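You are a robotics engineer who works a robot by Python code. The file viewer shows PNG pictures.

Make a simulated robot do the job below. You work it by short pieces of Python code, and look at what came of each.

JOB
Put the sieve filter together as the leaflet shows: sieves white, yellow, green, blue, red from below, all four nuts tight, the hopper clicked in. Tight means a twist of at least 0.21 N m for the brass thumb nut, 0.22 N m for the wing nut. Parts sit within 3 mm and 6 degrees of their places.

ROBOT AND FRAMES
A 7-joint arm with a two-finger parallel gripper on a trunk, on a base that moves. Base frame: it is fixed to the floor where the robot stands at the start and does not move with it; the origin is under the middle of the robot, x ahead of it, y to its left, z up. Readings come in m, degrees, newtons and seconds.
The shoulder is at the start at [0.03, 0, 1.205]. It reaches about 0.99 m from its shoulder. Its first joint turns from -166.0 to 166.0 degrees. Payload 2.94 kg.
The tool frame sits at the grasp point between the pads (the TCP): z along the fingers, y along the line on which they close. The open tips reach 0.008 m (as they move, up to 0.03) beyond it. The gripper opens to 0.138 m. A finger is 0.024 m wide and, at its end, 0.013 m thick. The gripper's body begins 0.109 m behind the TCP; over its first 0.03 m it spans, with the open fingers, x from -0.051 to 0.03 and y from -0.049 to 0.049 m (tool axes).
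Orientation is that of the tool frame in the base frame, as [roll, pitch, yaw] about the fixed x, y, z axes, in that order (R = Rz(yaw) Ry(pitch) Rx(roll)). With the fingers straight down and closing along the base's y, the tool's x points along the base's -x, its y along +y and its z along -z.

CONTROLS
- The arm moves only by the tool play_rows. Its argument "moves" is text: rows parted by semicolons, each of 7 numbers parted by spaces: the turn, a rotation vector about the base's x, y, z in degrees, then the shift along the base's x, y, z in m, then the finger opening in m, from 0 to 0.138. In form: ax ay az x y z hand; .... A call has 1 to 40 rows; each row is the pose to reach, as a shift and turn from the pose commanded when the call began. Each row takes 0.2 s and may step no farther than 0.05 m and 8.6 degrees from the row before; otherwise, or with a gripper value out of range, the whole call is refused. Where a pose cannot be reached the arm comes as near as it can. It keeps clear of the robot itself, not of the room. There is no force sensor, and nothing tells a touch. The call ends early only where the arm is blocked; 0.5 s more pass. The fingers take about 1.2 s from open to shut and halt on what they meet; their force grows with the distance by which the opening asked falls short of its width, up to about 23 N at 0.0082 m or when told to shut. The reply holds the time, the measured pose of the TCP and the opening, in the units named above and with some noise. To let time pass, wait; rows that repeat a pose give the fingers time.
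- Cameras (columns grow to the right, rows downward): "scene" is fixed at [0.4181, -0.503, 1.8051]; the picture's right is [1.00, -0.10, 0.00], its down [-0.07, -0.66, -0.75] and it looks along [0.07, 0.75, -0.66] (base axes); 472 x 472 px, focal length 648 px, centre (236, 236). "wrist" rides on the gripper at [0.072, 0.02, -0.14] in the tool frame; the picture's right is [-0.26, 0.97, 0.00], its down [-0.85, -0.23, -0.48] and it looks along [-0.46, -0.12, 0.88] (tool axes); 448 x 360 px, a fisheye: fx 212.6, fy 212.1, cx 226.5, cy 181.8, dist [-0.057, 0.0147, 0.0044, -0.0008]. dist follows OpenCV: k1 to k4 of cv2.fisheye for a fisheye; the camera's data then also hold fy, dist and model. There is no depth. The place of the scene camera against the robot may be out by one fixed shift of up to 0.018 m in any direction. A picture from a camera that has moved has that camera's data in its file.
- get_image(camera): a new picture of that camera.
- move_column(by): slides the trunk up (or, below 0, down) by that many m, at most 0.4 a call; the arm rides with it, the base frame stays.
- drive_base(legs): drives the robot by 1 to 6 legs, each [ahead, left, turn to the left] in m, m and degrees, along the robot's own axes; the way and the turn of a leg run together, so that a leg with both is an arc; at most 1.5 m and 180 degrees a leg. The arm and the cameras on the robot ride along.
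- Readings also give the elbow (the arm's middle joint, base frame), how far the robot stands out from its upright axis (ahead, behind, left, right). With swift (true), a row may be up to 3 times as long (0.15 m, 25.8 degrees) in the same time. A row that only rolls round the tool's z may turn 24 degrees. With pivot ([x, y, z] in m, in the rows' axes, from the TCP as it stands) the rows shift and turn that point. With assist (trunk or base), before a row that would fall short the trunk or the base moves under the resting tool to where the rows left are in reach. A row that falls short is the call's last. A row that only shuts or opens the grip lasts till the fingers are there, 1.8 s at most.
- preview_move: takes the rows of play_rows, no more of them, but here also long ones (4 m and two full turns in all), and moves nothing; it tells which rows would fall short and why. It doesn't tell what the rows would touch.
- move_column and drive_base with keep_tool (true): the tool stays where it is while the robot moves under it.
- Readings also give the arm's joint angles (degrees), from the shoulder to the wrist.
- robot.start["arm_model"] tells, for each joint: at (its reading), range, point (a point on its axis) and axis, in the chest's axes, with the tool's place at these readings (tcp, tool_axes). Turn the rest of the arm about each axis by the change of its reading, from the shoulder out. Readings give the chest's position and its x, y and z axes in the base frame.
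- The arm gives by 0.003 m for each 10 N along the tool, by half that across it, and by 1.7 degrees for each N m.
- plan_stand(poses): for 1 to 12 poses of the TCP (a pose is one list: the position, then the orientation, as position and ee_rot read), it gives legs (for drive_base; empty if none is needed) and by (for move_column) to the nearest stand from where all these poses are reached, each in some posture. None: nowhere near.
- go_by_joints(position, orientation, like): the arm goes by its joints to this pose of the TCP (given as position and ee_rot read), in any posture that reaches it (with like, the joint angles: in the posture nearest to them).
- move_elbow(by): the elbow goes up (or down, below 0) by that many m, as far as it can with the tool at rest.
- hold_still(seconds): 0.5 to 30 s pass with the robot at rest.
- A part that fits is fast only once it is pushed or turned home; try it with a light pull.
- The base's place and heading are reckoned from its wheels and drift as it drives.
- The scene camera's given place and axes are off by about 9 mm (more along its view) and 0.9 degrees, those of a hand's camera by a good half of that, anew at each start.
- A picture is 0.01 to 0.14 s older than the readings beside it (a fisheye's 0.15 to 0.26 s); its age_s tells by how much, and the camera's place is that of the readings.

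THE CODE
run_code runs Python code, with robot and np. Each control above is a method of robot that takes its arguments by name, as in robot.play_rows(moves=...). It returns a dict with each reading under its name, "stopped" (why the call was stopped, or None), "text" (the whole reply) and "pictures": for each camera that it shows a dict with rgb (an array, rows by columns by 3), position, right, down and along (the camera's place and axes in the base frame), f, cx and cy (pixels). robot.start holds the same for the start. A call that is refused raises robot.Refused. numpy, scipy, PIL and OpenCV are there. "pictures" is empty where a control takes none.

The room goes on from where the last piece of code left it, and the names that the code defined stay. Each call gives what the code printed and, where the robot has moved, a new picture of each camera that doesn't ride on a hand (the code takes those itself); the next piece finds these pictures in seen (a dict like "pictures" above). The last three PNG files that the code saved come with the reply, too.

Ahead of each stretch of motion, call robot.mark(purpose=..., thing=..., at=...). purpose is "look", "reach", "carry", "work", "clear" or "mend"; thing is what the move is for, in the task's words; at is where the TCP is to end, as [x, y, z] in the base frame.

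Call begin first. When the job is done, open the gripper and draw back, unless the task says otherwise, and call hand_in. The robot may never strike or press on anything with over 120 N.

Request:
begin()

```text
The code runs in /workdir/runs/start0.
t: 0.0
position: [0.2002, 0.4143, 1.1194]
ee_rot: [-180.0, -0.1, -179.9]
finger_gap: 0.1377
joint angles: [-36.6, 18.9, 37.4, 105.3, -13.1, 60.1, 79.0]
elbow: [0.132, 0.1009, 1.5356]
trunk travel left (down, up): [-0.425, 0.029]
robot x, y, heading: [-0.0022, 0.0016, -0.1]
stands out: [0.283, 0.283, 0.507, 0.283]
chest position: [0.0013, -0.0013, 1.2044]
chest axes: [[1.0, 0.0, 0.0], [0.0, 1.0, 0.0], [0.0, 0.0, 1.0]]
at 0 s; pictures: scene
```

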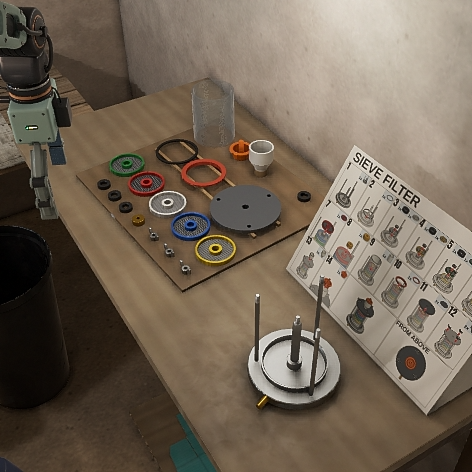

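```python
import pprint, os
from PIL import Image
print(os.getcwd(), os.listdir('.'))
s=robot.start
for k,v in s.items():
    if k!='pictures': print(k, ':', v)
for k,p in s['pictures'].items():
    print(k,{a:b for a,b in p.items() if a!='rgb'})
print([m for m in dir(robot) if not m.startswith('_')])
r=robot.get_image(camera='wrist')
print(r['text'])
for k,p in r['pictures'].items():
    print(k,{a:b for a,b in p.items() if a!='rgb'})
Image.fromarray(s['pictures']['scene']['rgb']).resize((1416,1416),Image.LANCZOS).save('scene0.png')
Image.fromarray(r['pictures']['wrist']['rgb']).resize((896,720),Image.LANCZOS).save('w0.png')
```

```text
/workdir/runs/start0 ['now.json', '.link', '.new', '.mark', '.shown', 'printed.txt', 'pics']
stopped : None
text : t: 0.0
position: [0.2002, 0.4143, 1.1194]
ee_rot: [-180.0, -0.1, -179.9]
finger_gap: 0.1377
joint angles: [-36.6, 18.9, 37.4, 105.3, -13.1, 60.1, 79.0]
elbow: [0.132, 0.1009, 1.5356]
trunk travel left (down, up): [-0.425, 0.029]
robot x, y, heading: [-0.0022, 0.0016, -0.1]
stands out: [0.283, 0.283, 0.507, 0.283]
chest position: [0.0013, -0.0013, 1.2044]
chest axes: [[1.0, 0.0, 0.0], [0.0, 1.0, 0.0], [0.0, 0.0, 1.0]]
t : 0.0
position : [0.2002, 0.4143, 1.1194]
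ee_rot : [-180.0, -0.1, -179.9]
finger_gap : 0.1377
joint angles : [-36.6, 18.9, 37.4, 105.3, -13.1, 60.1, 79.0]
elbow : [0.132, 0.1009, 1.5356]
trunk travel left (down, up) : [-0.425, 0.029]
robot x, y, heading : [-0.0022, 0.0016, -0.1]
stands out : [0.283, 0.283, 0.507, 0.283]
chest position : [0.0013, -0.0013, 1.2044]
chest axes : [[1.0, 0.0, 0.0], [0.0, 1.0, 0.0], [0.0, 0.0, 1.0]]
arm_model : {'at': [-36.59, 18.92, 37.36, 105.31, -13.12, 60.1, 79.05], 'range': [[-164.0, 164.0], [-84.0, 118.0], [-147.0, 147.0], [2.0, 147.0], [-164.0, 164.0], [-115.0, 115.0], [-172.0, 172.0]], 'point': [[0.03, 0.0, -0.14], [0.03, 0.0, 0.0], [0.0581, 0.0209, 0.1022], [0.132, 0.1016, 0.3317], [0.1613, 0.2117, 0.3048], [0.2005, 0.4143, 0.1861], [0.2005, 0.4143, 0.1161]], 'axis': [[0.0, 0.0, -1.0], [-0.596, 0.803, 0.0], [0.2604, 0.1933, 0.946], [-0.9347, 0.2961, 0.1968], [0.1647, 0.8511, -0.4984], [-0.9818, 0.19, -0.0001], [0.0001, 0.0, -1.0]], 'slides': [False, False, False, False, False, False, False], 'tcp': [0.2005, 0.4143, -0.0859], 'tool_axes': [[-1.0, 0.0, -0.0001], [0.0, 1.0, 0.0], [0.0001, 0.0, -1.0]]}
scene {'position': array([ 0.4181, -0.503 ,  1.8051]), 'right': array([ 0.9951, -0.0991,  0.    ]), 'down': array([-0.0654, -0.6564, -0.7515]), 'along': array([ 0.0745,  0.7478, -0.6597]), 'f': 648.4, 'cx': 236.0, 'cy': 236.0, 'age_s': 0.12}
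wrist {'position': array([0.1262, 0.4342, 1.2592]), 'right': array([2.633e-01, 9.647e-01, 1.000e-04]), 'down': array([ 0.8482, -0.2316,  0.4765]), 'along': array([ 0.4597, -0.1253, -0.8792]), 'f': 212.6, 'cx': 226.5, 'cy': 181.8, 'fy': 212.1, 'dist': array([-0.057 ,  0.0147,  0.0044, -0.0008]), 'model': 'fisheye', 'age_s': 0.196}
['Refused', 'start']
taken
wrist {'position': array([0.1262, 0.4342, 1.2592]), 'right': array([2.633e-01, 9.647e-01, 1.000e-04]), 'down': array([ 0.8482, -0.2316,  0.4765]), 'along': array([ 0.4597, -0.1253, -0.8792]), 'f': 212.6, 'cx': 226.5, 'cy': 181.8, 'fy': 212.1, 'dist': array([-0.057 ,  0.0147,  0.0044, -0.0008]), 'model': 'fisheye', 'age_s': 0.196}
at 0 s; pictures: scene0.png, w0.png
```

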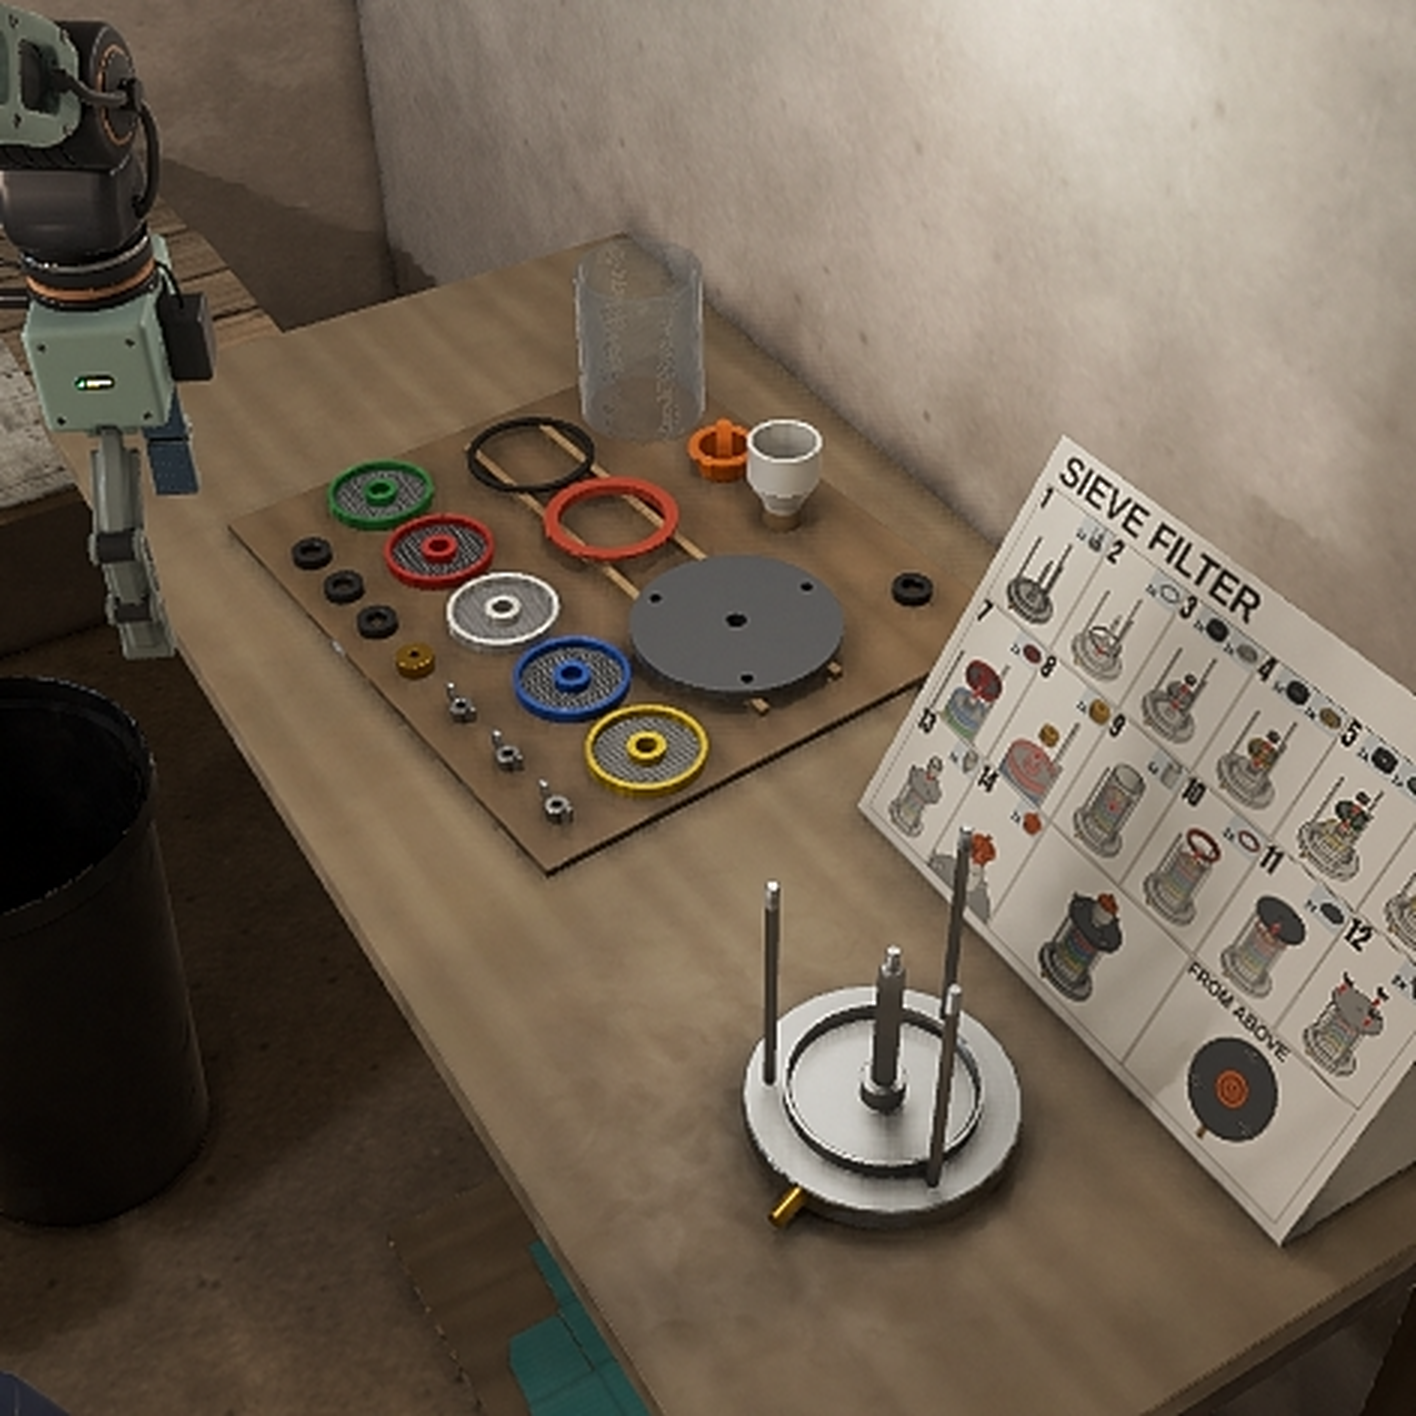

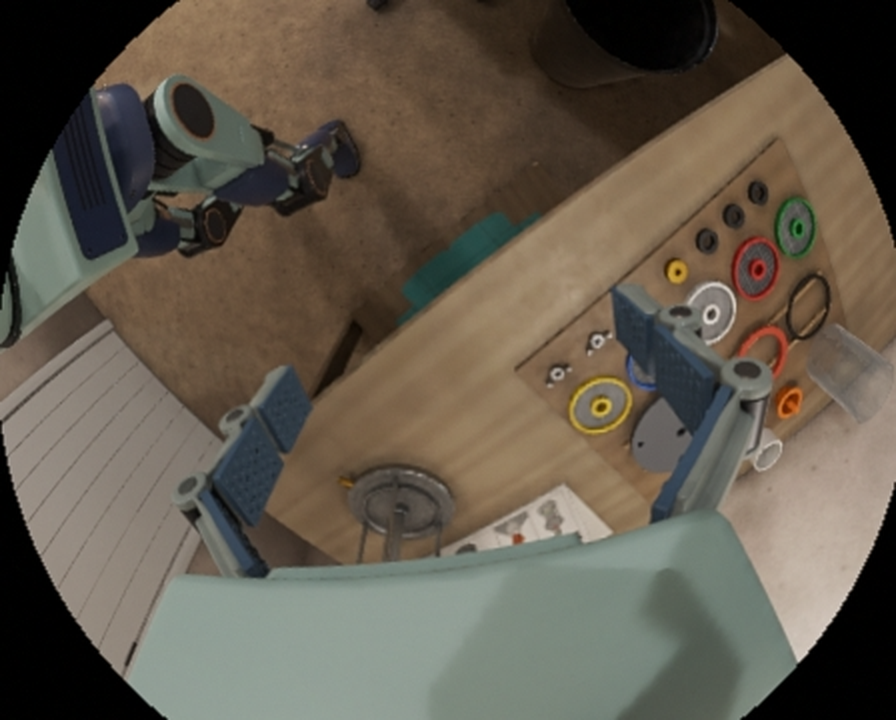

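```python
import cv2, time
from scipy.spatial.transform import Rotation as Rot
def grab(cam,n=1):
    ims=[]
    for i in range(n):
        p=robot.get_image(camera=cam)['pictures'][cam]
        ims.append(p['rgb'].astype(np.float32))
    p=dict(p); p['avg']=np.mean(ims,0); p['sd']=np.std(ims,0).mean()
    return p
def save(img,name,scale=1,box=None):
    a=np.clip(img,0,255).astype(np.uint8)
    if box is not None: a=a[box[1]:box[3],box[0]:box[2]]
    a=cv2.resize(a,None,fx=scale,fy=scale,interpolation=cv2.INTER_CUBIC)
    Image.fromarray(a).save(name)
S0=grab('scene',12); W0=grab('wrist',12)
print(S0['sd'],W0['sd'])
save(S0['avg'],'a.png',6,(280,140,472,420))
save(S0['avg'],'b.png',6,(70,70,320,300))
save(S0['avg'],'c.png',8,(230,265,360,420))
```

```text
0.7338232 4.490375
at 0 s; pictures: a.png, b.png, c.png
```

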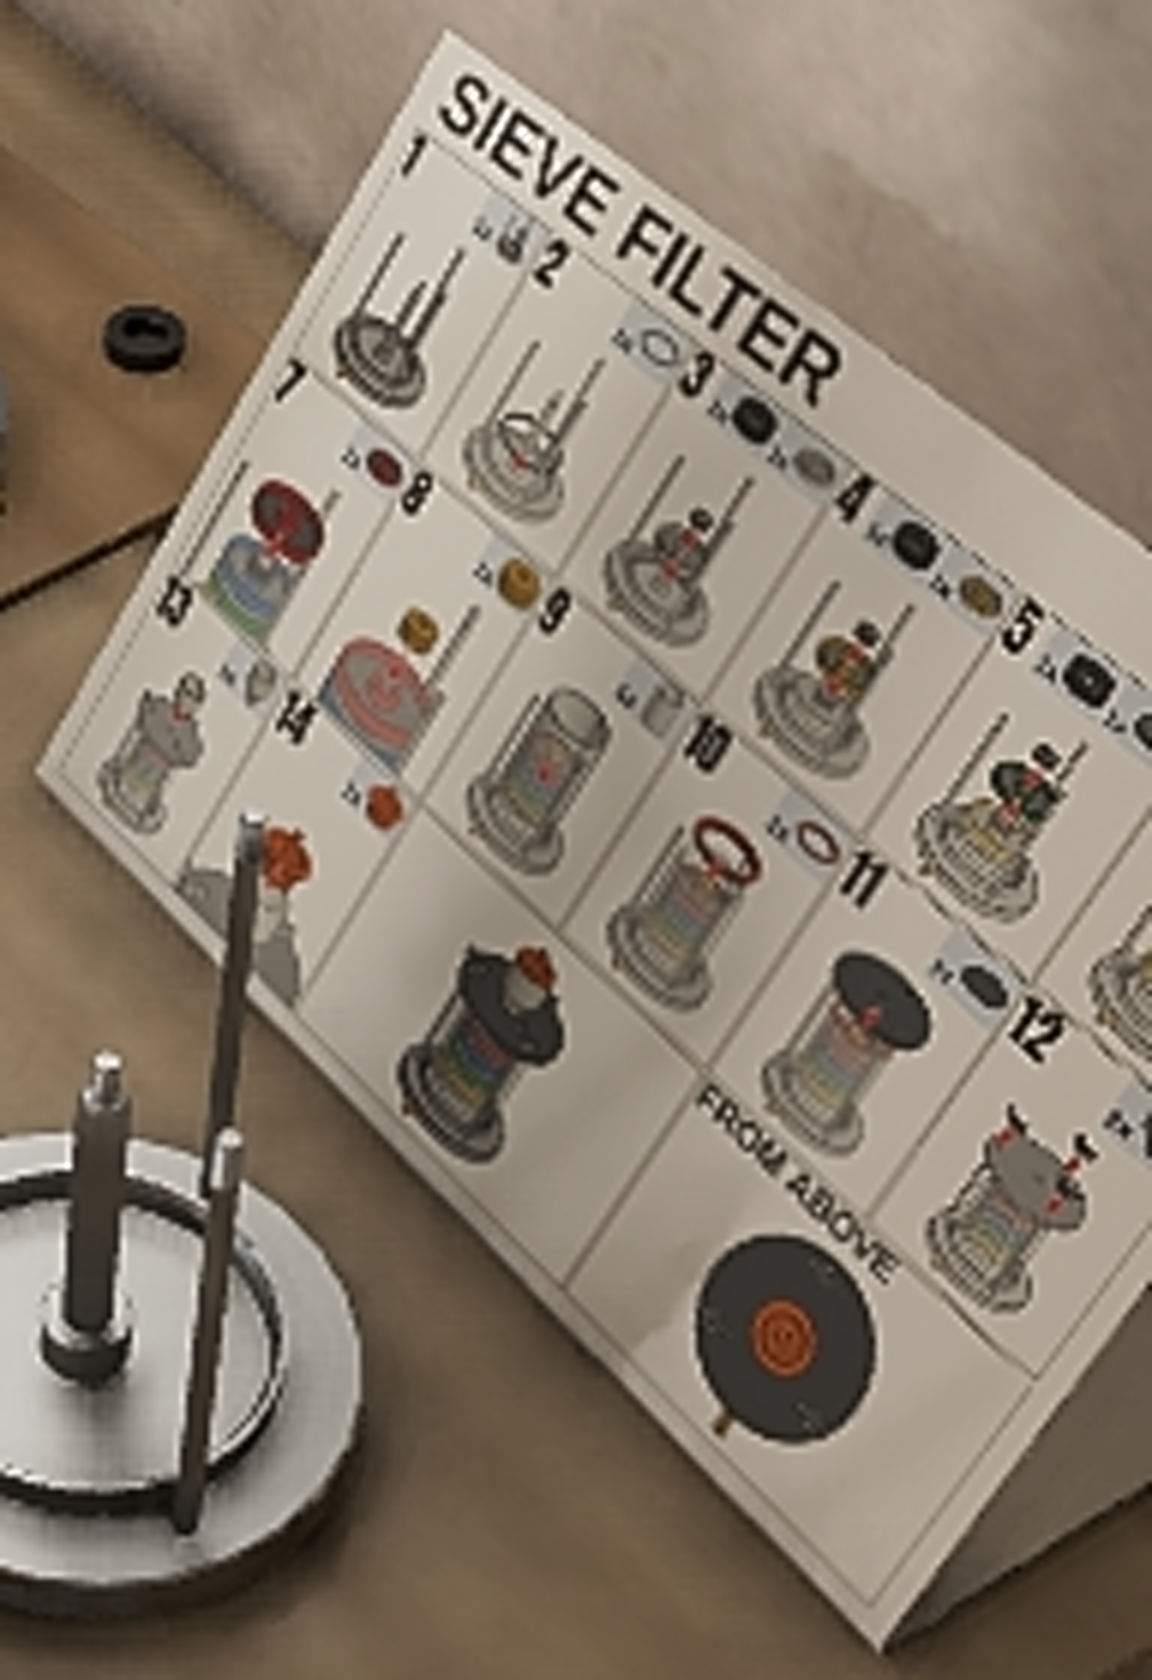

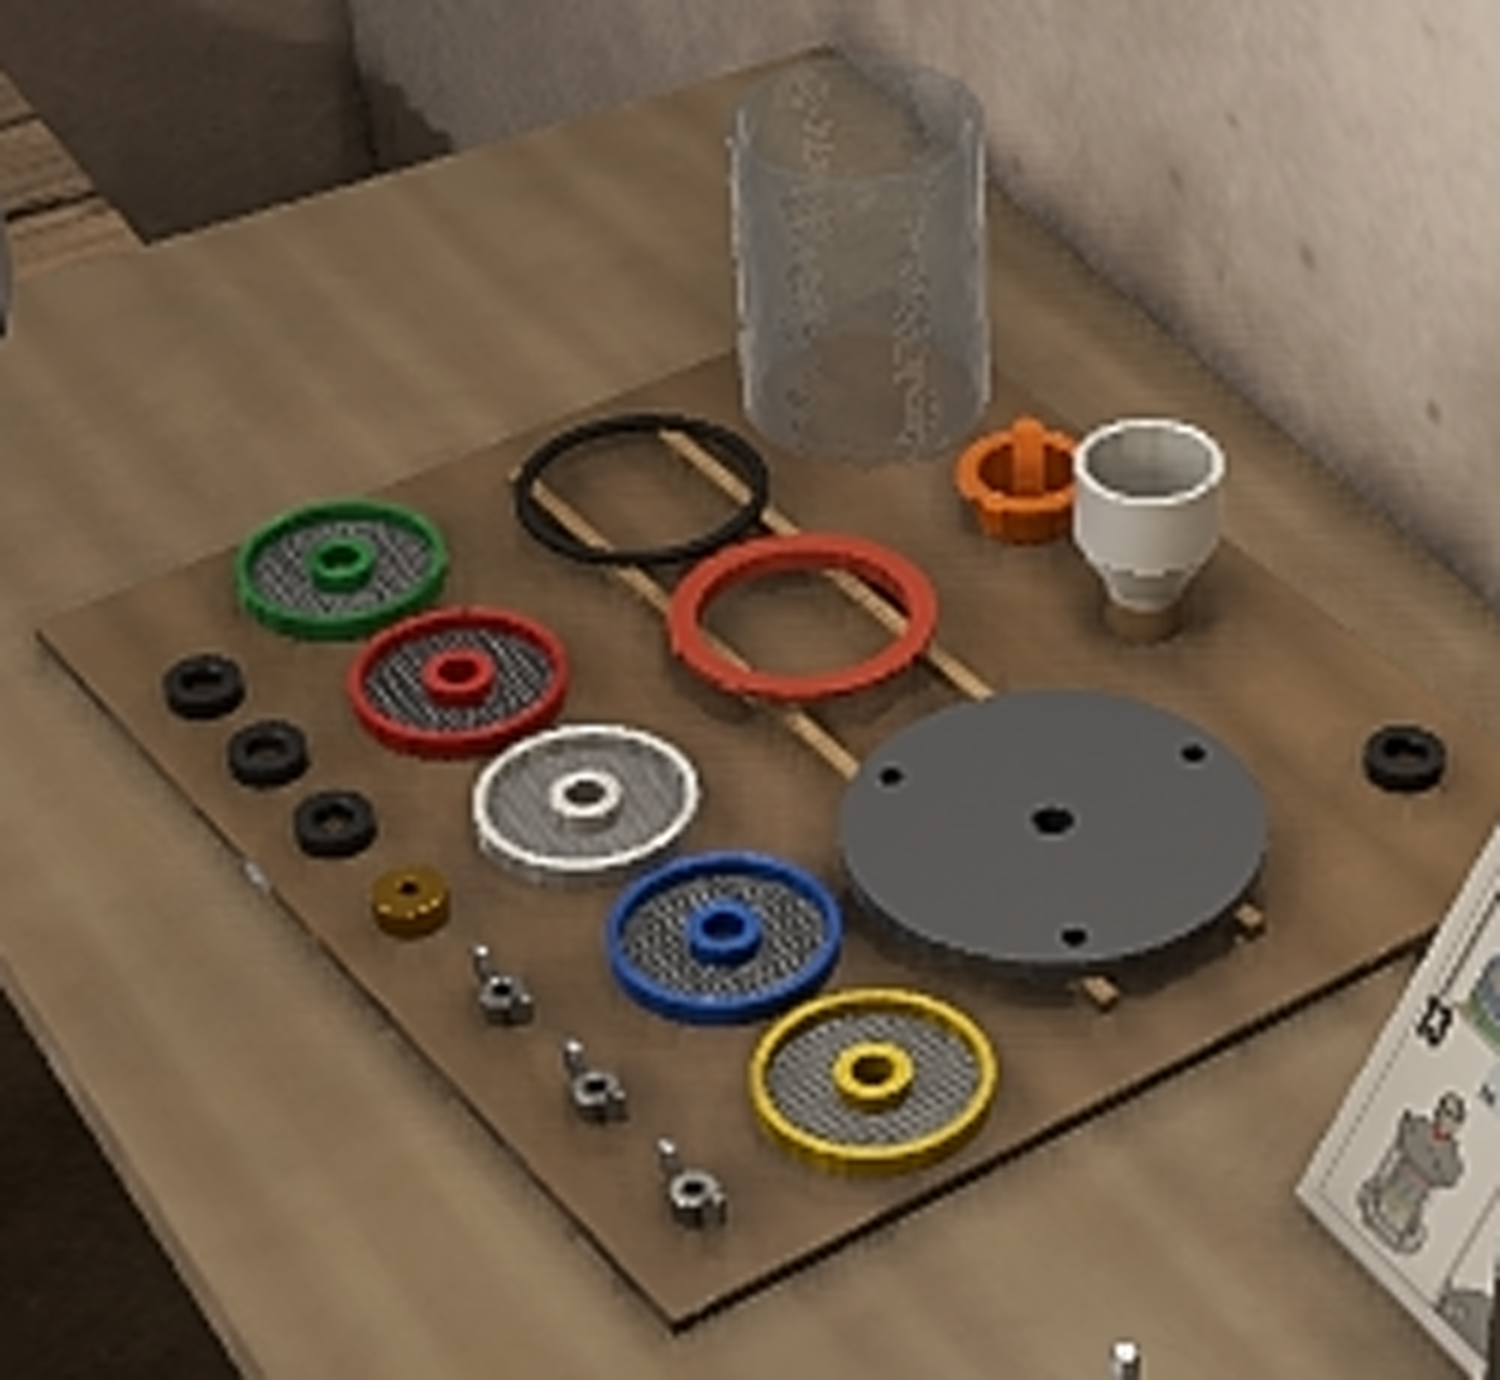

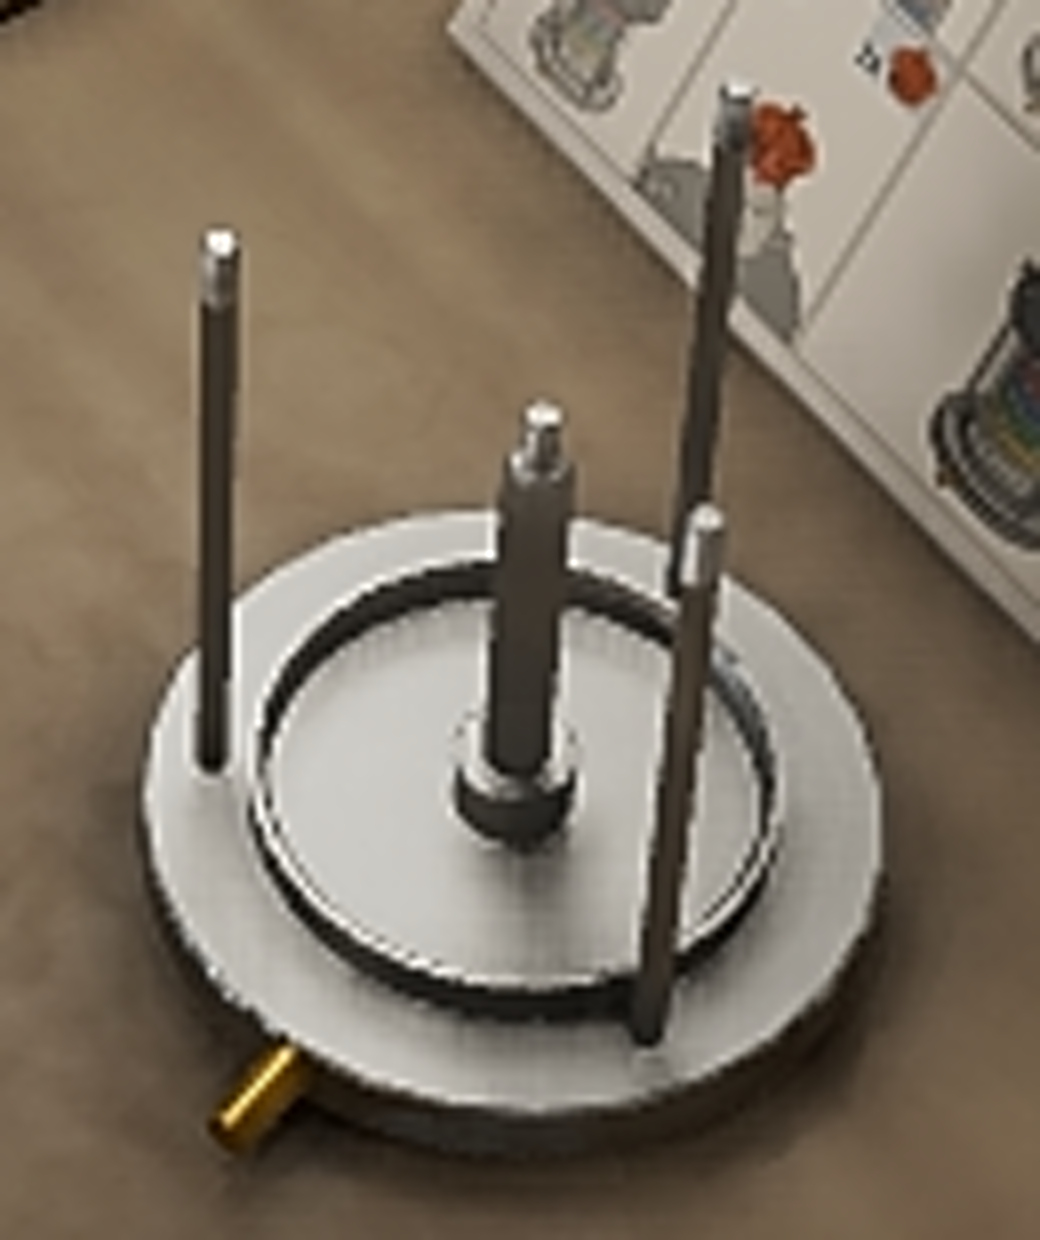

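```python
def camR(p): return np.stack([p['right'],p['down'],p['along']],1)
def ray_c(p,uv):
    uv=np.atleast_2d(np.array(uv,float))
    if p.get('model')=='fisheye':
        x=(uv[:,0]-p['cx'])/p['f']; y=(uv[:,1]-p['cy'])/p['fy']
        td=np.hypot(x,y); k=p['dist']; t=td.copy()
        for i in range(20):
            f=t*(1+k[0]*t**2+k[1]*t**4+k[2]*t**6+k[3]*t**8)-td
            df=1+3*k[0]*t**2+5*k[1]*t**4+7*k[2]*t**6+9*k[3]*t**8
            t-=f/df
        s=np.sin(t)/np.maximum(td,1e-9)
        return np.stack([x*s,y*s,np.cos(t)],1)
    d=np.stack([(uv[:,0]-p['cx'])/p['f'],(uv[:,1]-p['cy'])/p['f'],np.ones(len(uv))],1)
    return d/np.linalg.norm(d,axis=1,keepdims=True)
def ray(p,uv): return ray_c(p,uv)@camR(p).T
def proj_c(p,Xc):
    if p.get('model')=='fisheye':
        r=np.hypot(Xc[:,0],Xc[:,1]); t=np.arctan2(r,Xc[:,2]); k=p['dist']
        td=t*(1+k[0]*t**2+k[1]*t**4+k[2]*t**6+k[3]*t**8); s=td/np.maximum(r,1e-12)
        return np.stack([p['cx']+p['f']*Xc[:,0]*s,p['cy']+p['fy']*Xc[:,1]*s],1)
    return np.stack([p['cx']+p['f']*Xc[:,0]/Xc[:,2],p['cy']+p['f']*Xc[:,1]/Xc[:,2]],1)
def proj(p,X):
    X=np.atleast_2d(np.array(X,float)); return proj_c(p,(X-p['position'])@camR(p))
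def onz(p,uv,z):
    d=ray(p,uv); return p['position']+d*((z-p['position'][2])/d[:,2])[:,None]
def tri(obs):
    A=np.zeros((3,3)); b=np.zeros(3)
    for p,uv in obs:
        d=ray(p,uv)[0]; M=np.eye(3)-np.outer(d,d); A+=M; b+=M@p['position']
    X=np.linalg.solve(A,b)
    return X,[np.round(proj(p,X)[0]-uv,1) for p,uv in obs]
np.set_printoptions(precision=4,suppress=True,linewidth=150)
def sb(x,y): return np.array([70+(x+.5)/6-.5,70+(y+.5)/6-.5])
def sc(x,y): return np.array([230+(x+.5)/8-.5,265+(y+.5)/8-.5])
def w2(x,y): return np.array([(x+.5)/2-.5,(y+.5)/2-.5])
pts={'yellow':(sb(873,1069),w2(602,406)),'white':(sb(585,793),w2(712,313)),'red':(sb(458,669),w2(758,268)),'green':(sb(340,557),w2(799,228)),
'brass':(sb(410,888),w2(678,271)),'sp1':(sb(204,678),w2(758,191)),'sp2':(sb(267,745),w2(734,215)),'sp3':(sb(335,815),w2(708,240)),
'w3':(sb(693,1188),w2(558,374)),'w2':(sb(595,1086),w2(598,342)),'tc':(sb(677,1325),w2(515,368)),'tc2':(sb(38,632),w2(780,137)),'spout':(sc(225,1135),w2(341,482)),
'leaf':(np.array([280+35/6,140+772/6]),w2(566,483))}
for k,(a,b) in pts.items():
    print(k,*tri([(S0,a),(W0,b)]))
save(W0['avg'],'a.png',5,(150,50,448,300))
```

```text
yellow [0.4695 0.5477 0.8348] [array([-3.1,  4.6]), array([3.2, 3.3])]
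white [0.3685 0.7086 0.845 ] [array([-2.6,  4.5]), array([3.5, 3.2])]
red [0.3188 0.7834 0.8527] [array([-2.6,  4.9]), array([3.9, 3.4])]
green [0.271  0.8574 0.8603] [array([-2.1,  4.6]), array([3.7, 2.9])]
brass [0.301  0.6543 0.8503] [array([-2.8,  3.4]), array([3. , 3.1])]
sp1 [0.2179 0.7759 0.8647] [array([-2.9,  3.7]), array([3.5, 3.4])]
sp2 [0.2441 0.7375 0.8589] [array([-2.8,  3.6]), array([3.3, 3.3])]
sp3 [0.2711 0.6998 0.8515] [array([-2.9,  3.5]), array([3.2, 3.3])]
w3 [0.402  0.494  0.8364] [array([-2.9,  3.4]), array([2.7, 2.9])]
w2 [0.3691 0.5465 0.8412] [array([-2.6,  3.1]), array([2.6, 2.8])]
tc [0.3923 0.4458 0.8172] [array([-3.5,  3.5]), array([2.8, 3.2])]
tc2 [0.151  0.8196 0.8655] [array([-1.8,  2.1]), array([2.1, 2. ])]
spout [0.5178 0.1546 0.8127] [array([-2.6,  2.4]), array([1.3, 1.6])]
leaf [0.6194 0.4885 0.8119] [array([-3. ,  5.2]), array([2.8, 2.9])]
at 0 s; pictures: a.png
```

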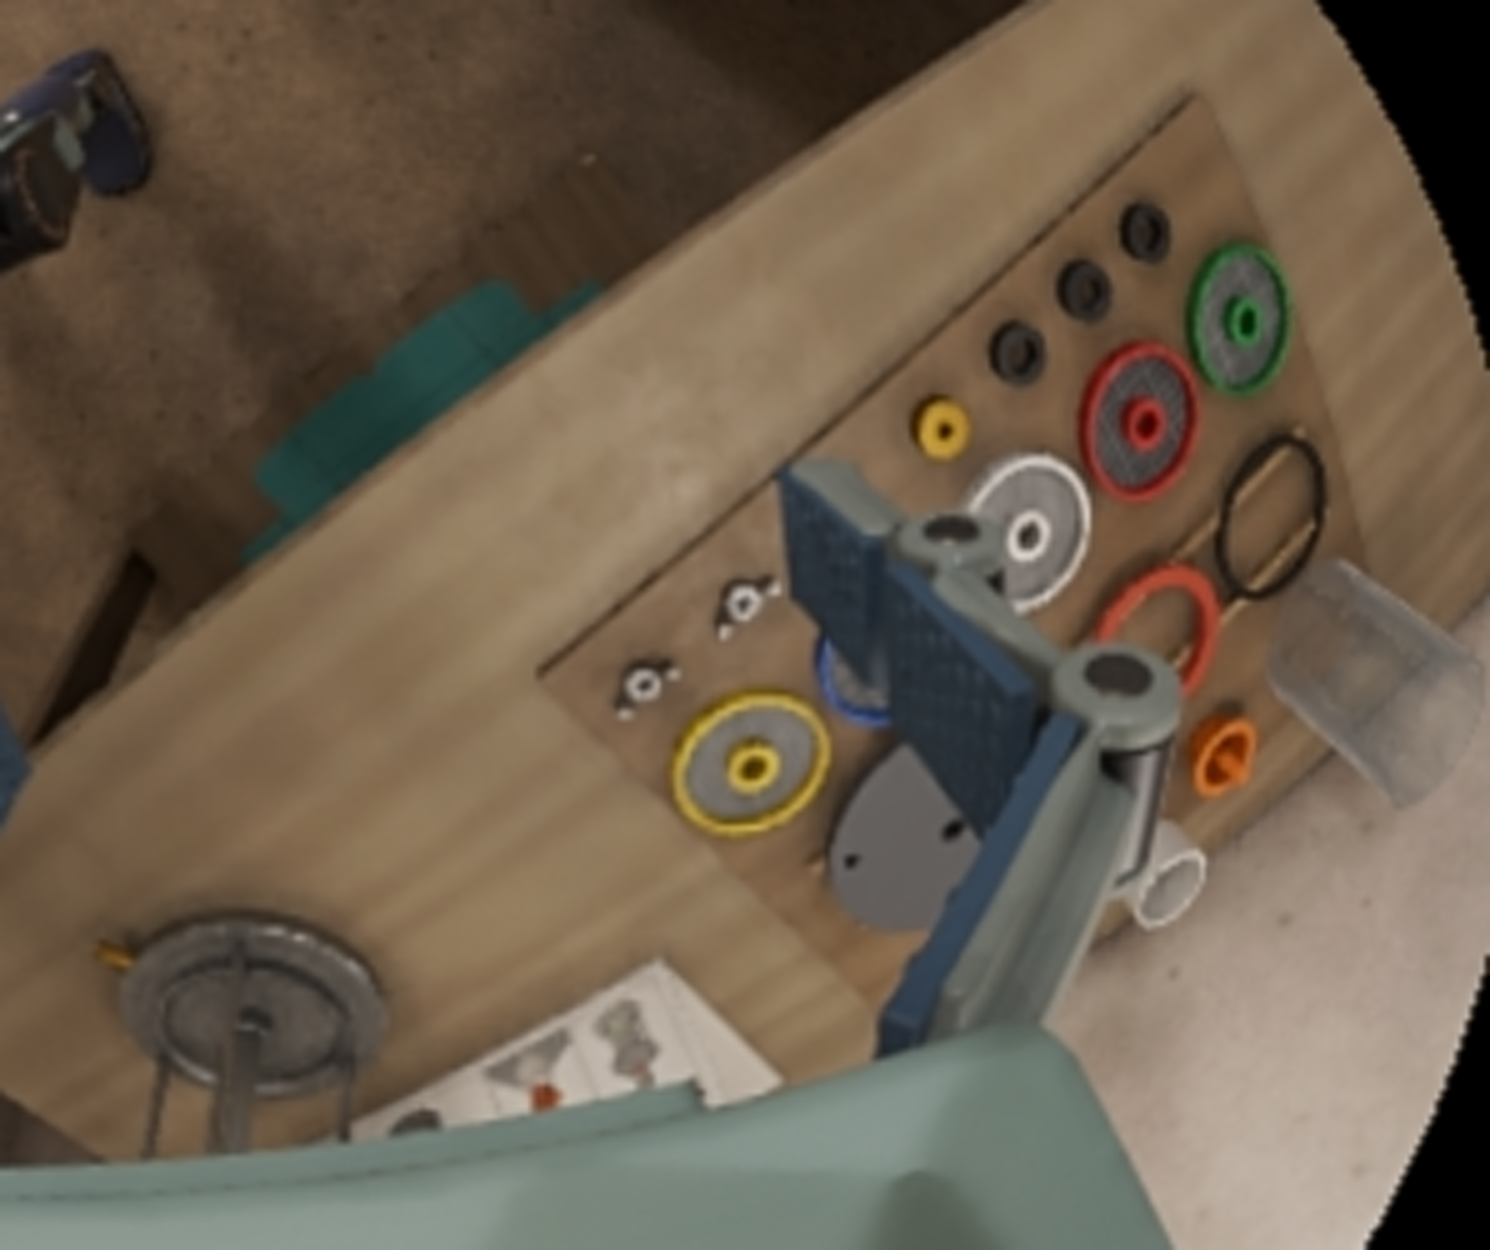

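```python
from scipy.optimize import least_squares
def w5(x,y): return np.array([150+(x+.5)/5-.5,50+(y+.5)/5-.5])
def adj(p,d):
    q=dict(p); R=camR(p); R2=R@Rot.from_rotvec(d[3:6]).as_matrix()
    q['position']=p['position']+R@d[:3]; q['right'],q['down'],q['along']=R2.T; return q
pts={'yellow':(sb(873,1069),w5(754,767),0),'white':(sb(585,793),w5(1028,537),0),'red':(sb(458,669),w5(1146,424),0),'green':(sb(340,557),w5(1247,321),0),
'brass':(sb(410,888),w5(945,430),1),'sp1':(sb(204,678),w5(1148,231),2),'sp2':(sb(267,745),w5(1087,290),2),'sp3':(sb(335,815),w5(1020,352),2),
'w3':(sb(693,1188),w5(644,686),3),'w2':(sb(595,1086),w5(743,604),3),'tc':(sb(677,1322),w5(541,675),4),'tc2':(sb(38,632),w5(1198,96),4),'spout':(sc(225,1135),w5(100,952),5),
'leaf':(np.array([280+35/6,140+772/6]),w5(660,958),4),'lidh':(sb(1074,936),w5(851,861),6),'lidc':(sb(1052,820),w5(953,830),6),'hop':(sb(1148,460),w5(1170,886),7)}
names=list(pts)
def res(x):
    s=adj(S0,x[:6]); w=adj(W0,x[6:12]); zs=x[12:20]; r=[]
    for i,k in enumerate(names):
        X=np.r_[x[20+2*i:22+2*i],zs[pts[k][2]]]
        r+=list((proj(s,X)[0]-pts[k][0])/0.4)+list((proj(w,X)[0]-pts[k][1])/0.4)
    r+=list(x[:3]/0.008)+list(x[3:6]/np.radians(.7))+list(x[6:9]/0.004)+list(x[9:12]/np.radians(.4))
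    return np.array(r)
x0=np.r_[np.zeros(12),np.full(8,.83),np.concatenate([onz(S0,pts[k][0],.83)[0,:2] for k in names])]
o=least_squares(res,x0); x=o.x
print(o.cost, x[:3],np.degrees(x[3:6]),x[6:9],np.degrees(x[9:12]),x[12:20])
print(np.sqrt(np.diag(np.linalg.inv(o.jac.T@o.jac)))[:22])
for i,k in enumerate(names): print(k,x[20+2*i:22+2*i],o.fun[4*i:4*i+4]*.4)
Sa=adj(S0,x[:6]); zt=x[16]
def s3(x,y): return np.array([(x+.5)/3-.5,(y+.5)/3-.5])
for k,uv,z in [('tube',sb(866,395),zt),('oring',sb(642,488),zt+.015),('gasket',sb(803,612),zt+.02),('orange',sb(1025,510),zt),('sp4',sb(1405,750),zt+.012),('base',sc(514,812),zt+.02),('tab1',s3(625,232),zt),('tab2',s3(175,640),zt),('tab3',s3(665,1410),zt),('tab4',s3(1415,1225),zt),('tab5',s3(1250,1325),zt),('leafR',s3(1283,1243),zt)]:
    print(k,onz(Sa,uv,z)[0])
```

```text
9.427824002262359 [0.0059 0.0069 0.0035] [-0.9772  0.1677  0.7226] [ 0.0002 -0.0005 -0.0024] [-0.3859  0.0846  0.0508] [0.8054 0.8059 0.8012 0.8058 0.7883 0.795  0.8139 0.8752]
[0.0064 0.007  0.0078 0.0049 0.0047 0.0055 0.0039 0.0039 0.0039 0.0053 0.0063 0.0051 0.0066 0.0067 0.0069 0.0063 0.0065 0.0065 0.0066 0.0067 0.0052
 0.0058]
yellow [0.4853 0.5475] [-0.0891  0.0356  0.0586  0.1388]
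white [0.3844 0.7231] [ 0.1301 -0.0264 -0.0594 -0.1646]
red [0.3339 0.8115] [ 0.0436  0.0264  0.016  -0.0492]
green [0.2833 0.899 ] [-0.0125 -0.2166 -0.2299 -0.0005]
brass [0.314  0.6714] [-0.0175  0.0237  0.0242  0.0204]
sp1 [0.2269 0.823 ] [-0.1498  0.1625  0.1796  0.1644]
sp2 [0.2548 0.7741] [-0.0441  0.2168  0.2059  0.0515]
sp3 [0.2829 0.7253] [-0.2274  0.2305  0.2506  0.2567]
w3 [0.4157 0.4927] [-0.0074 -0.0559 -0.0462  0.0114]
w2 [0.3825 0.5501] [ 0.0527  0.0082 -0.0072 -0.0664]
tc [0.4062 0.4433] [-0.1417  0.2065  0.2241  0.1814]
tc2 [0.1527 0.8847] [ 0.3196 -0.5546 -0.5889 -0.3271]
spout [0.5266 0.1388] [ 0.1824 -0.1646 -0.29   -0.3318]
leaf [0.6348 0.4808] [-0.03    0.0384  0.0504  0.0669]
lidh [0.5678 0.6034] [ 0.0197  0.0249  0.0182 -0.0313]
lidc [0.5678 0.6739] [ 0.0125 -0.1161 -0.1254 -0.0471]
hop [0.6263 0.8273] [-0.0289  0.1942  0.2579  0.148 ]
tube [0.5227 1.0219 0.7883]
oring [0.416  0.9373 0.8033]
gasket [0.4802 0.8301 0.8083]
orange [0.5856 0.9213 0.7883]
sp4 [0.7187 0.7172 0.8003]
base [0.6031 0.208  0.8083]
tab1 [0.5322 1.3555 0.7883]
tab2 [0.12   0.7323 0.7883]
tab3 [0.4508 0.0299 0.7883]
tab4 [0.9055 0.0959 0.7883]
tab5 [0.7875 0.0434 0.7883]
leafR [0.8236 0.093  0.7883]
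at 0 s; pictures: none, as the robot has not moved
```

```python
AM=robot.start['arm_model']
def fk(q):
    R=np.eye(3); t=np.zeros(3); P=[]
    for i in range(7):
        a=np.array(AM['axis'][i]); a=a/np.linalg.norm(a); p=np.array(AM['point'][i])
        P.append(R@p+t)
        Ri=Rot.from_rotvec(a*np.radians(q[i]-AM['at'][i])).as_matrix()
        t=R@(p-Ri@p)+t; R=R@Ri
    return R@np.array(AM['tcp'])+t, R@np.array(AM['tool_axes']).T, np.array(P)
print(fk(np.zeros(7)))
def D(yaw,lean=0):
    # yaw: heading of the tool's -x (the way the camera looks); lean: fingers tipped toward that heading
    return Rot.from_euler('z',yaw,degrees=True)*Rot.from_euler('y',-lean,degrees=True)*Rot.from_matrix(np.diag([-1.,1,-1]))
def P6(p,R): return [float(v) for v in list(p)+list(R.as_euler('xyz',degrees=True))]
T={'asm':[.603,.208,.83],'asmhi':[.603,.208,1.1],'tube':[.523,1.022,.93],'green':[.283,.899,.82],'sp4':[.719,.717,.82],'hop':[.626,.827,.87],'orange':[.586,.921,.83],'oring':[.416,.937,.82],'gasket':[.48,.83,.82],'lid':[.568,.674,.82],'sp1':[.227,.823,.82]}
for ks in [list(T),['asm','asmhi','oring','green','sp1','lid','gasket'],['tube'],['sp4'],['hop'],['orange'],['asm','sp4'],['asm','hop'],['asm','oring']]:
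    try:
        r=robot.plan_stand(poses=[P6(T[k],D(25)) for k in ks]); print(ks,r['text'])
    except Exception as e: print(ks,e)
save(W0['avg'],'a.png',5,(0,0,280,250))
```

```text
(array([ 0.0301, -0.0001,  0.982 ]), array([[ 1.    ,  0.0002,  0.0001],
       [-0.0002,  1.    , -0.0001],
       [-0.0001,  0.0001,  1.    ]]), array([[ 0.03  ,  0.    , -0.14  ],
       [ 0.03  ,  0.    , -0.    ],
       [ 0.03  ,  0.    ,  0.108 ],
       [ 0.0642,  0.    ,  0.36  ],
       [ 0.03  , -0.0001,  0.4719],
       [ 0.0301, -0.0001,  0.71  ],
       [ 0.0301, -0.    ,  0.78  ]]))
['asm', 'asmhi', 'tube', 'green', 'sp4', 'hop', 'orange', 'oring', 'gasket', 'lid', 'sp1'] legs: None
by: None
['asm', 'asmhi', 'oring', 'green', 'sp1', 'lid', 'gasket'] legs: None
by: None
['tube'] legs: None
by: None
['sp4'] legs: None
by: None
['hop'] legs: None
by: None
['orange'] legs: None
by: None
['asm', 'sp4'] legs: None
by: None
['asm', 'hop'] legs: None
by: None
['asm', 'oring'] legs: None
by: None
at 0 s; pictures: scene, a.png
```

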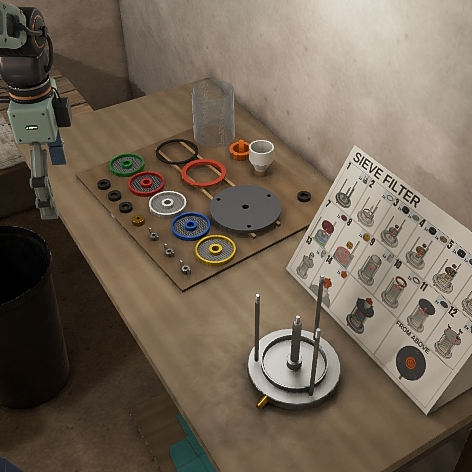

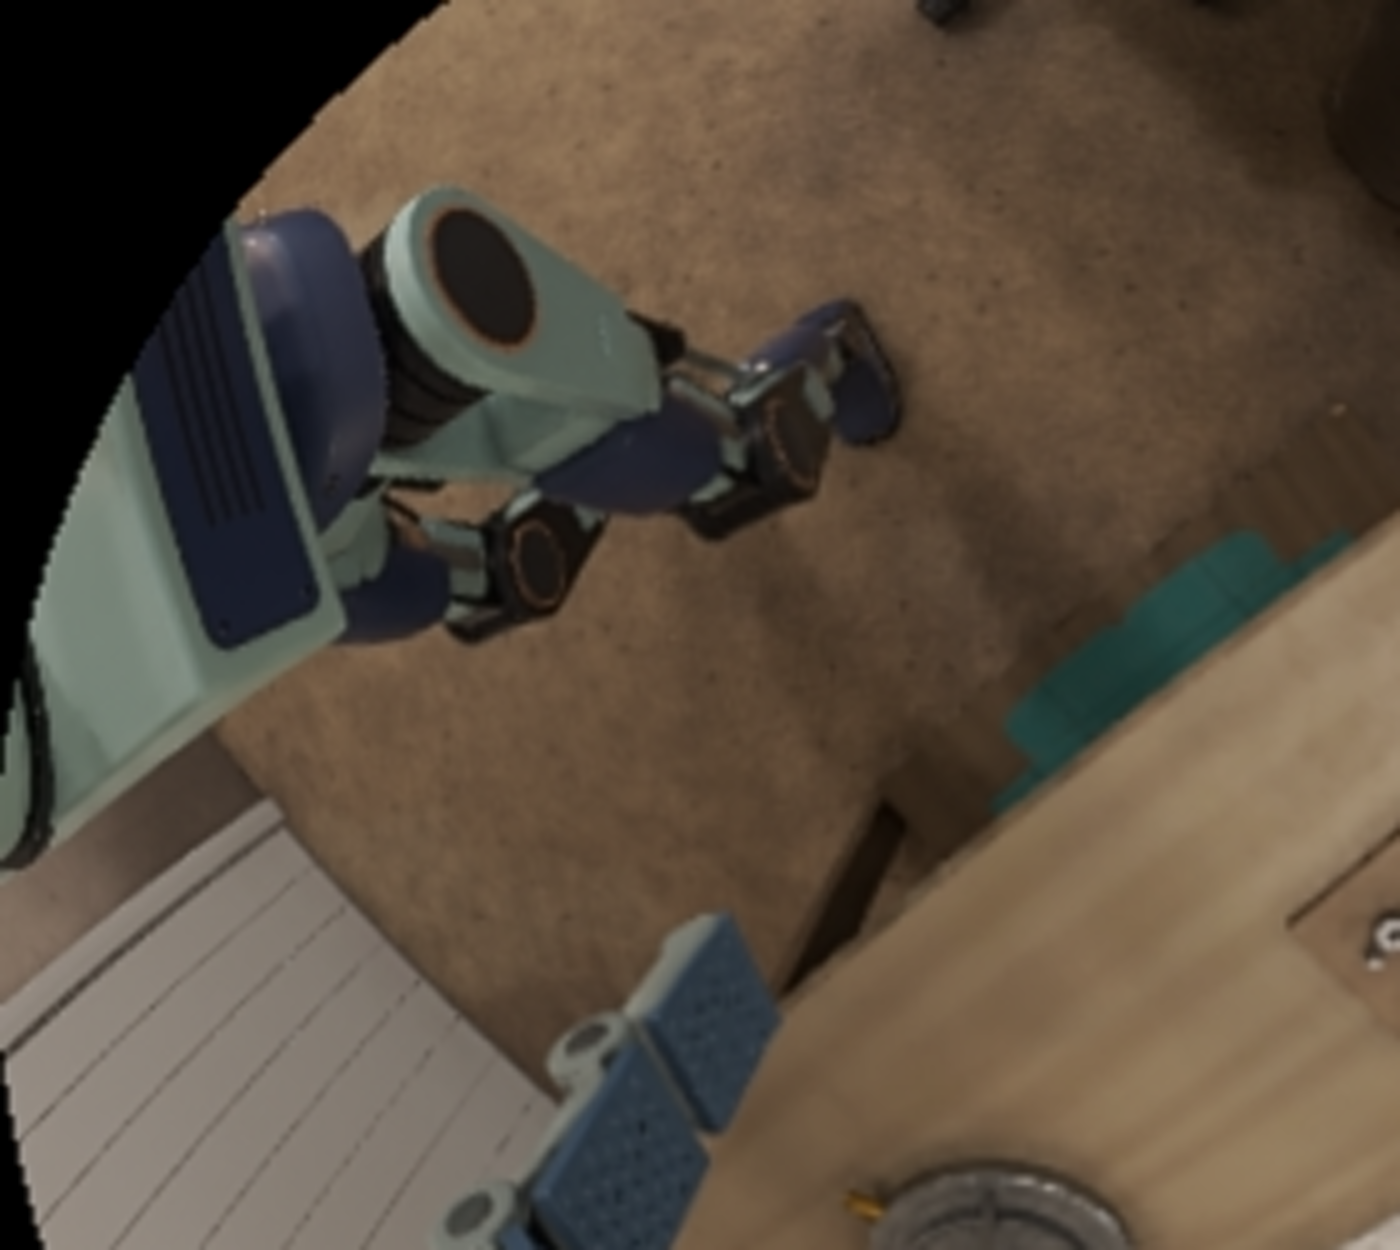

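```python
def ps(lst):
    try:
        r=robot.plan_stand(poses=lst); return r['legs'],r['by']
    except Exception as e: return str(e)
for k in T:
    print(k,[ (l,ps([P6(T[k],D(25,l))])) for l in (0,15,30,45)])
```

```text
asm [(0, ([[0.075, 0.0, 0.0]], 0.0)), (15, ([], 0.0)), (30, ([], 0.0)), (45, ([], 0.0))]
asmhi [(0, ([[0.075, 0.0, 0.0]], 0.0)), (15, ([], 0.0)), (30, ([], 0.0)), (45, ([], 0.0))]
tube [(0, (None, None)), (15, (None, None)), (30, (None, None)), (45, (None, None))]
green [(0, ([[0.0, 0.3, 0.0]], -0.1)), (15, ([[0.0, 0.3, 0.0]], -0.1)), (30, ([[0.0, 0.3, 0.0]], 0.0)), (45, ([[0.0, 0.3, 0.0]], 0.0))]
sp4 [(0, (None, None)), (15, (None, None)), (30, ([[0.0, 0.3, 0.0]], -0.1)), (45, ([[0.0, 0.3, 0.0]], -0.2))]
hop [(0, (None, None)), (15, (None, None)), (30, ([[0.0, 0.3, 0.0]], -0.1)), (45, ([[0.0, 0.3, 0.0]], -0.1))]
orange [(0, (None, None)), (15, (None, None)), (30, (None, None)), (45, ([[0.0, 0.3, 0.0]], -0.1))]
oring [(0, (None, None)), (15, ([[0.0, 0.3, 0.0], [0.0, 0.0, 30.0]], -0.1)), (30, ([[0.0, 0.3, 0.0]], -0.1)), (45, ([[0.0, 0.3, 0.0]], -0.2))]
gasket [(0, (None, None)), (15, ([[0.0, 0.3, 0.0]], -0.1)), (30, ([[0.0, 0.3, 0.0]], -0.1)), (45, ([[0.0, 0.3, 0.0]], 0.0))]
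lid [(0, ([[0.0, 0.3, 0.0]], -0.1)), (15, ([[0.0, 0.3, 0.0]], -0.1)), (30, ([[0.075, 0.15, 0.0]], -0.1)), (45, ([[0.075, 0.15, 0.0]], 0.0))]
sp1 [(0, ([[0.0, 0.3, 0.0]], 0.0)), (15, ([[0.0, 0.3, 0.0]], 0.0)), (30, ([[0.0, 0.225, 0.0]], 0.0)), (45, ([[0.0, 0.225, 0.0]], 0.0))]
at 0 s; pictures: scene
```

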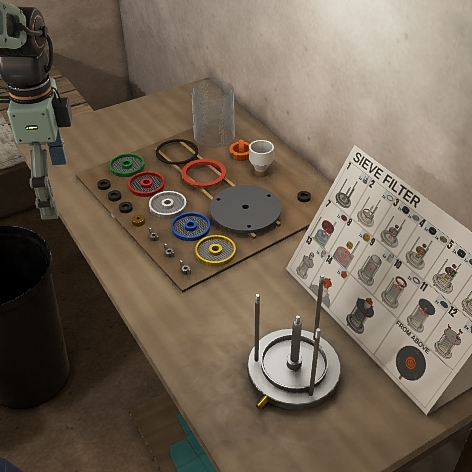

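```python
Wa=adj(W0,x[6:12]); zt=0.785
E=onz(Wa,[w5(1030,5),w5(600,290),w5(245,570),w5(40,745)],zt); print(E)
E2=onz(Sa,[s3(180,645),s3(400,985),s3(580,1275)],zt); print(E2)
Ea=np.r_[E,E2][:,:2]; u_,s_,vt=np.linalg.svd(Ea-Ea.mean(0)); nn=vt[1]*np.sign(vt[1][0]); print(nn,np.degrees(np.arctan2(nn[1],nn[0])),Ea@nn)
print('bin foot',onz(Sa,[s3(80,1222),s3(205,1115)],0), 'shelf',onz(Wa,[w2(355,322),w2(530,170)],.15)[:,:2]@nn, onz(Wa,[w2(408,275),w2(490,215)],.3)[:,:2]@nn)
def dia(a,b,z): 
    P=onz(Sa,[a,b],z); return np.linalg.norm(P[0]-P[1]).round(4)
print('oring',dia(sb(513,492),sb(771,485),.80),dia(sb(531,492),sb(753,485),.80))
print('gasket',dia(sb(668,618),sb(939,606),.81),dia(sb(696,618),sb(910,606),.81))
print('sieve',dia(sb(750,1075),sb(998,1070),.80),'hub',dia(sb(834,1070),sb(912,1070),.805),dia(sb(852,1070),sb(895,1070),.805))
print('spacer',dia(sb(295,820),sb(376,820),.80),'brass',dia(sb(372,895),sb(449,895),.805))
print('lid',dia(sb(840,830),sb(1268,825),.814),'tube',dia(sb(742,390),sb(991,390),.79),'hop',dia(sb(1073,462),sb(1224,462),.875))
print('base',dia(sc(142,805),sc(882,815),.808),'wall',dia(sc(250,780),sc(785,790),.818),dia(sc(262,780),sc(772,790),.818),'post',dia(sc(487,700),sc(558,700),.84),'sh',dia(sc(454,770),sc(577,770),.825),'rod',dia(sc(196,700),sc(228,700),.83))
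def hgt(foot,top,z):
    F=onz(Sa,foot,z)[0]; zs=np.linspace(z,z+.3,600); e=np.linalg.norm(proj(Sa,np.c_[np.tile(F[:2],(600,1)),zs])-top,axis=1); return F,zs[e.argmin()],e.min()
for f_,t_ in [((212,762),(220,240)),((648,1036),(708,517)),((514,812),(542,412))]: print(hgt(sc(*f_),sc(*t_),.808))
print(hgt(sb(866,395),sb(858,118),.788))
```

```text
[[0.1033 0.7736 0.785 ]
 [0.218  0.5116 0.785 ]
 [0.3103 0.3139 0.785 ]
 [0.3789 0.1665 0.785 ]]
[[0.1236 0.7296 0.785 ]
 [0.3025 0.354  0.785 ]
 [0.4092 0.1213 0.785 ]]
[0.9074 0.4203] 24.85566237619171 [0.4189 0.4129 0.4135 0.4137 0.4188 0.4233 0.4223]
bin foot [[-0.1291  0.7319 -0.    ]
 [-0.0074  0.8569  0.    ]] shelf [0.4745 0.4541] [0.4487 0.4602]
oring 0.115 0.0989
gasket 0.1149 0.0908
sieve 0.0927 hub 0.029 0.016
spacer 0.0327 brass 0.0302
lid 0.1691 tube 0.116 hop 0.0627
base 0.1716 wall 0.1233 0.1176 post 0.0163 sh 0.0283 rod 0.0074
(array([0.5354, 0.2304, 0.808 ]), np.float64(0.9883005008347246), np.float64(0.44981063882198674))
(array([0.6222, 0.1446, 0.808 ]), np.float64(0.9883005008347246), np.float64(0.3908056716806197))
(array([0.6032, 0.2082, 0.808 ]), np.float64(0.9492353923205343), np.float64(0.8548827400566282))
(array([0.5227, 1.0224, 0.788 ]), np.float64(0.9327412353923206), np.float64(0.31083879445011703))
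at 0 s; pictures: none, as the robot has not moved
```

```python
L=[]
for i in range(20):
    r=robot.get_image(camera='wrist'); p=r['pictures']['wrist']; L.append(np.r_[p['position'],p['right'],p['down'],p['along']])
L=np.array(L); print(L.mean(0),L.std(0)); print(r.keys())
print(open('now.json').read()[:1500]); print(os.listdir('pics')[:10])
r=robot.preview_move(moves='0 0 0 0.33 -0.2 -0.04 0.138'); print(r)
```

```text
[ 0.1262  0.4342  1.2592  0.2633  0.9647  0.0001  0.8482 -0.2316  0.4765  0.4597 -0.1253 -0.8792] [0. 0. 0. 0. 0. 0. 0. 0. 0. 0. 0. 0.]
dict_keys(['stopped', 'text', 'taken', 'pictures'])
{"scene": "pics/081_scene"}
['024_wrist.json', '001_scene.png', '087_wrist.png', '096_wrist.json', '101_wrist.png', '083_wrist.png', '036_scene.png', '091_wrist.png', '016_wrist.json', '009_scene.png']
{'stopped': None, 'text': 'every row is in reach', 'every row is in reach': '', 'pictures': {}}
at 0 s; pictures: scene
```

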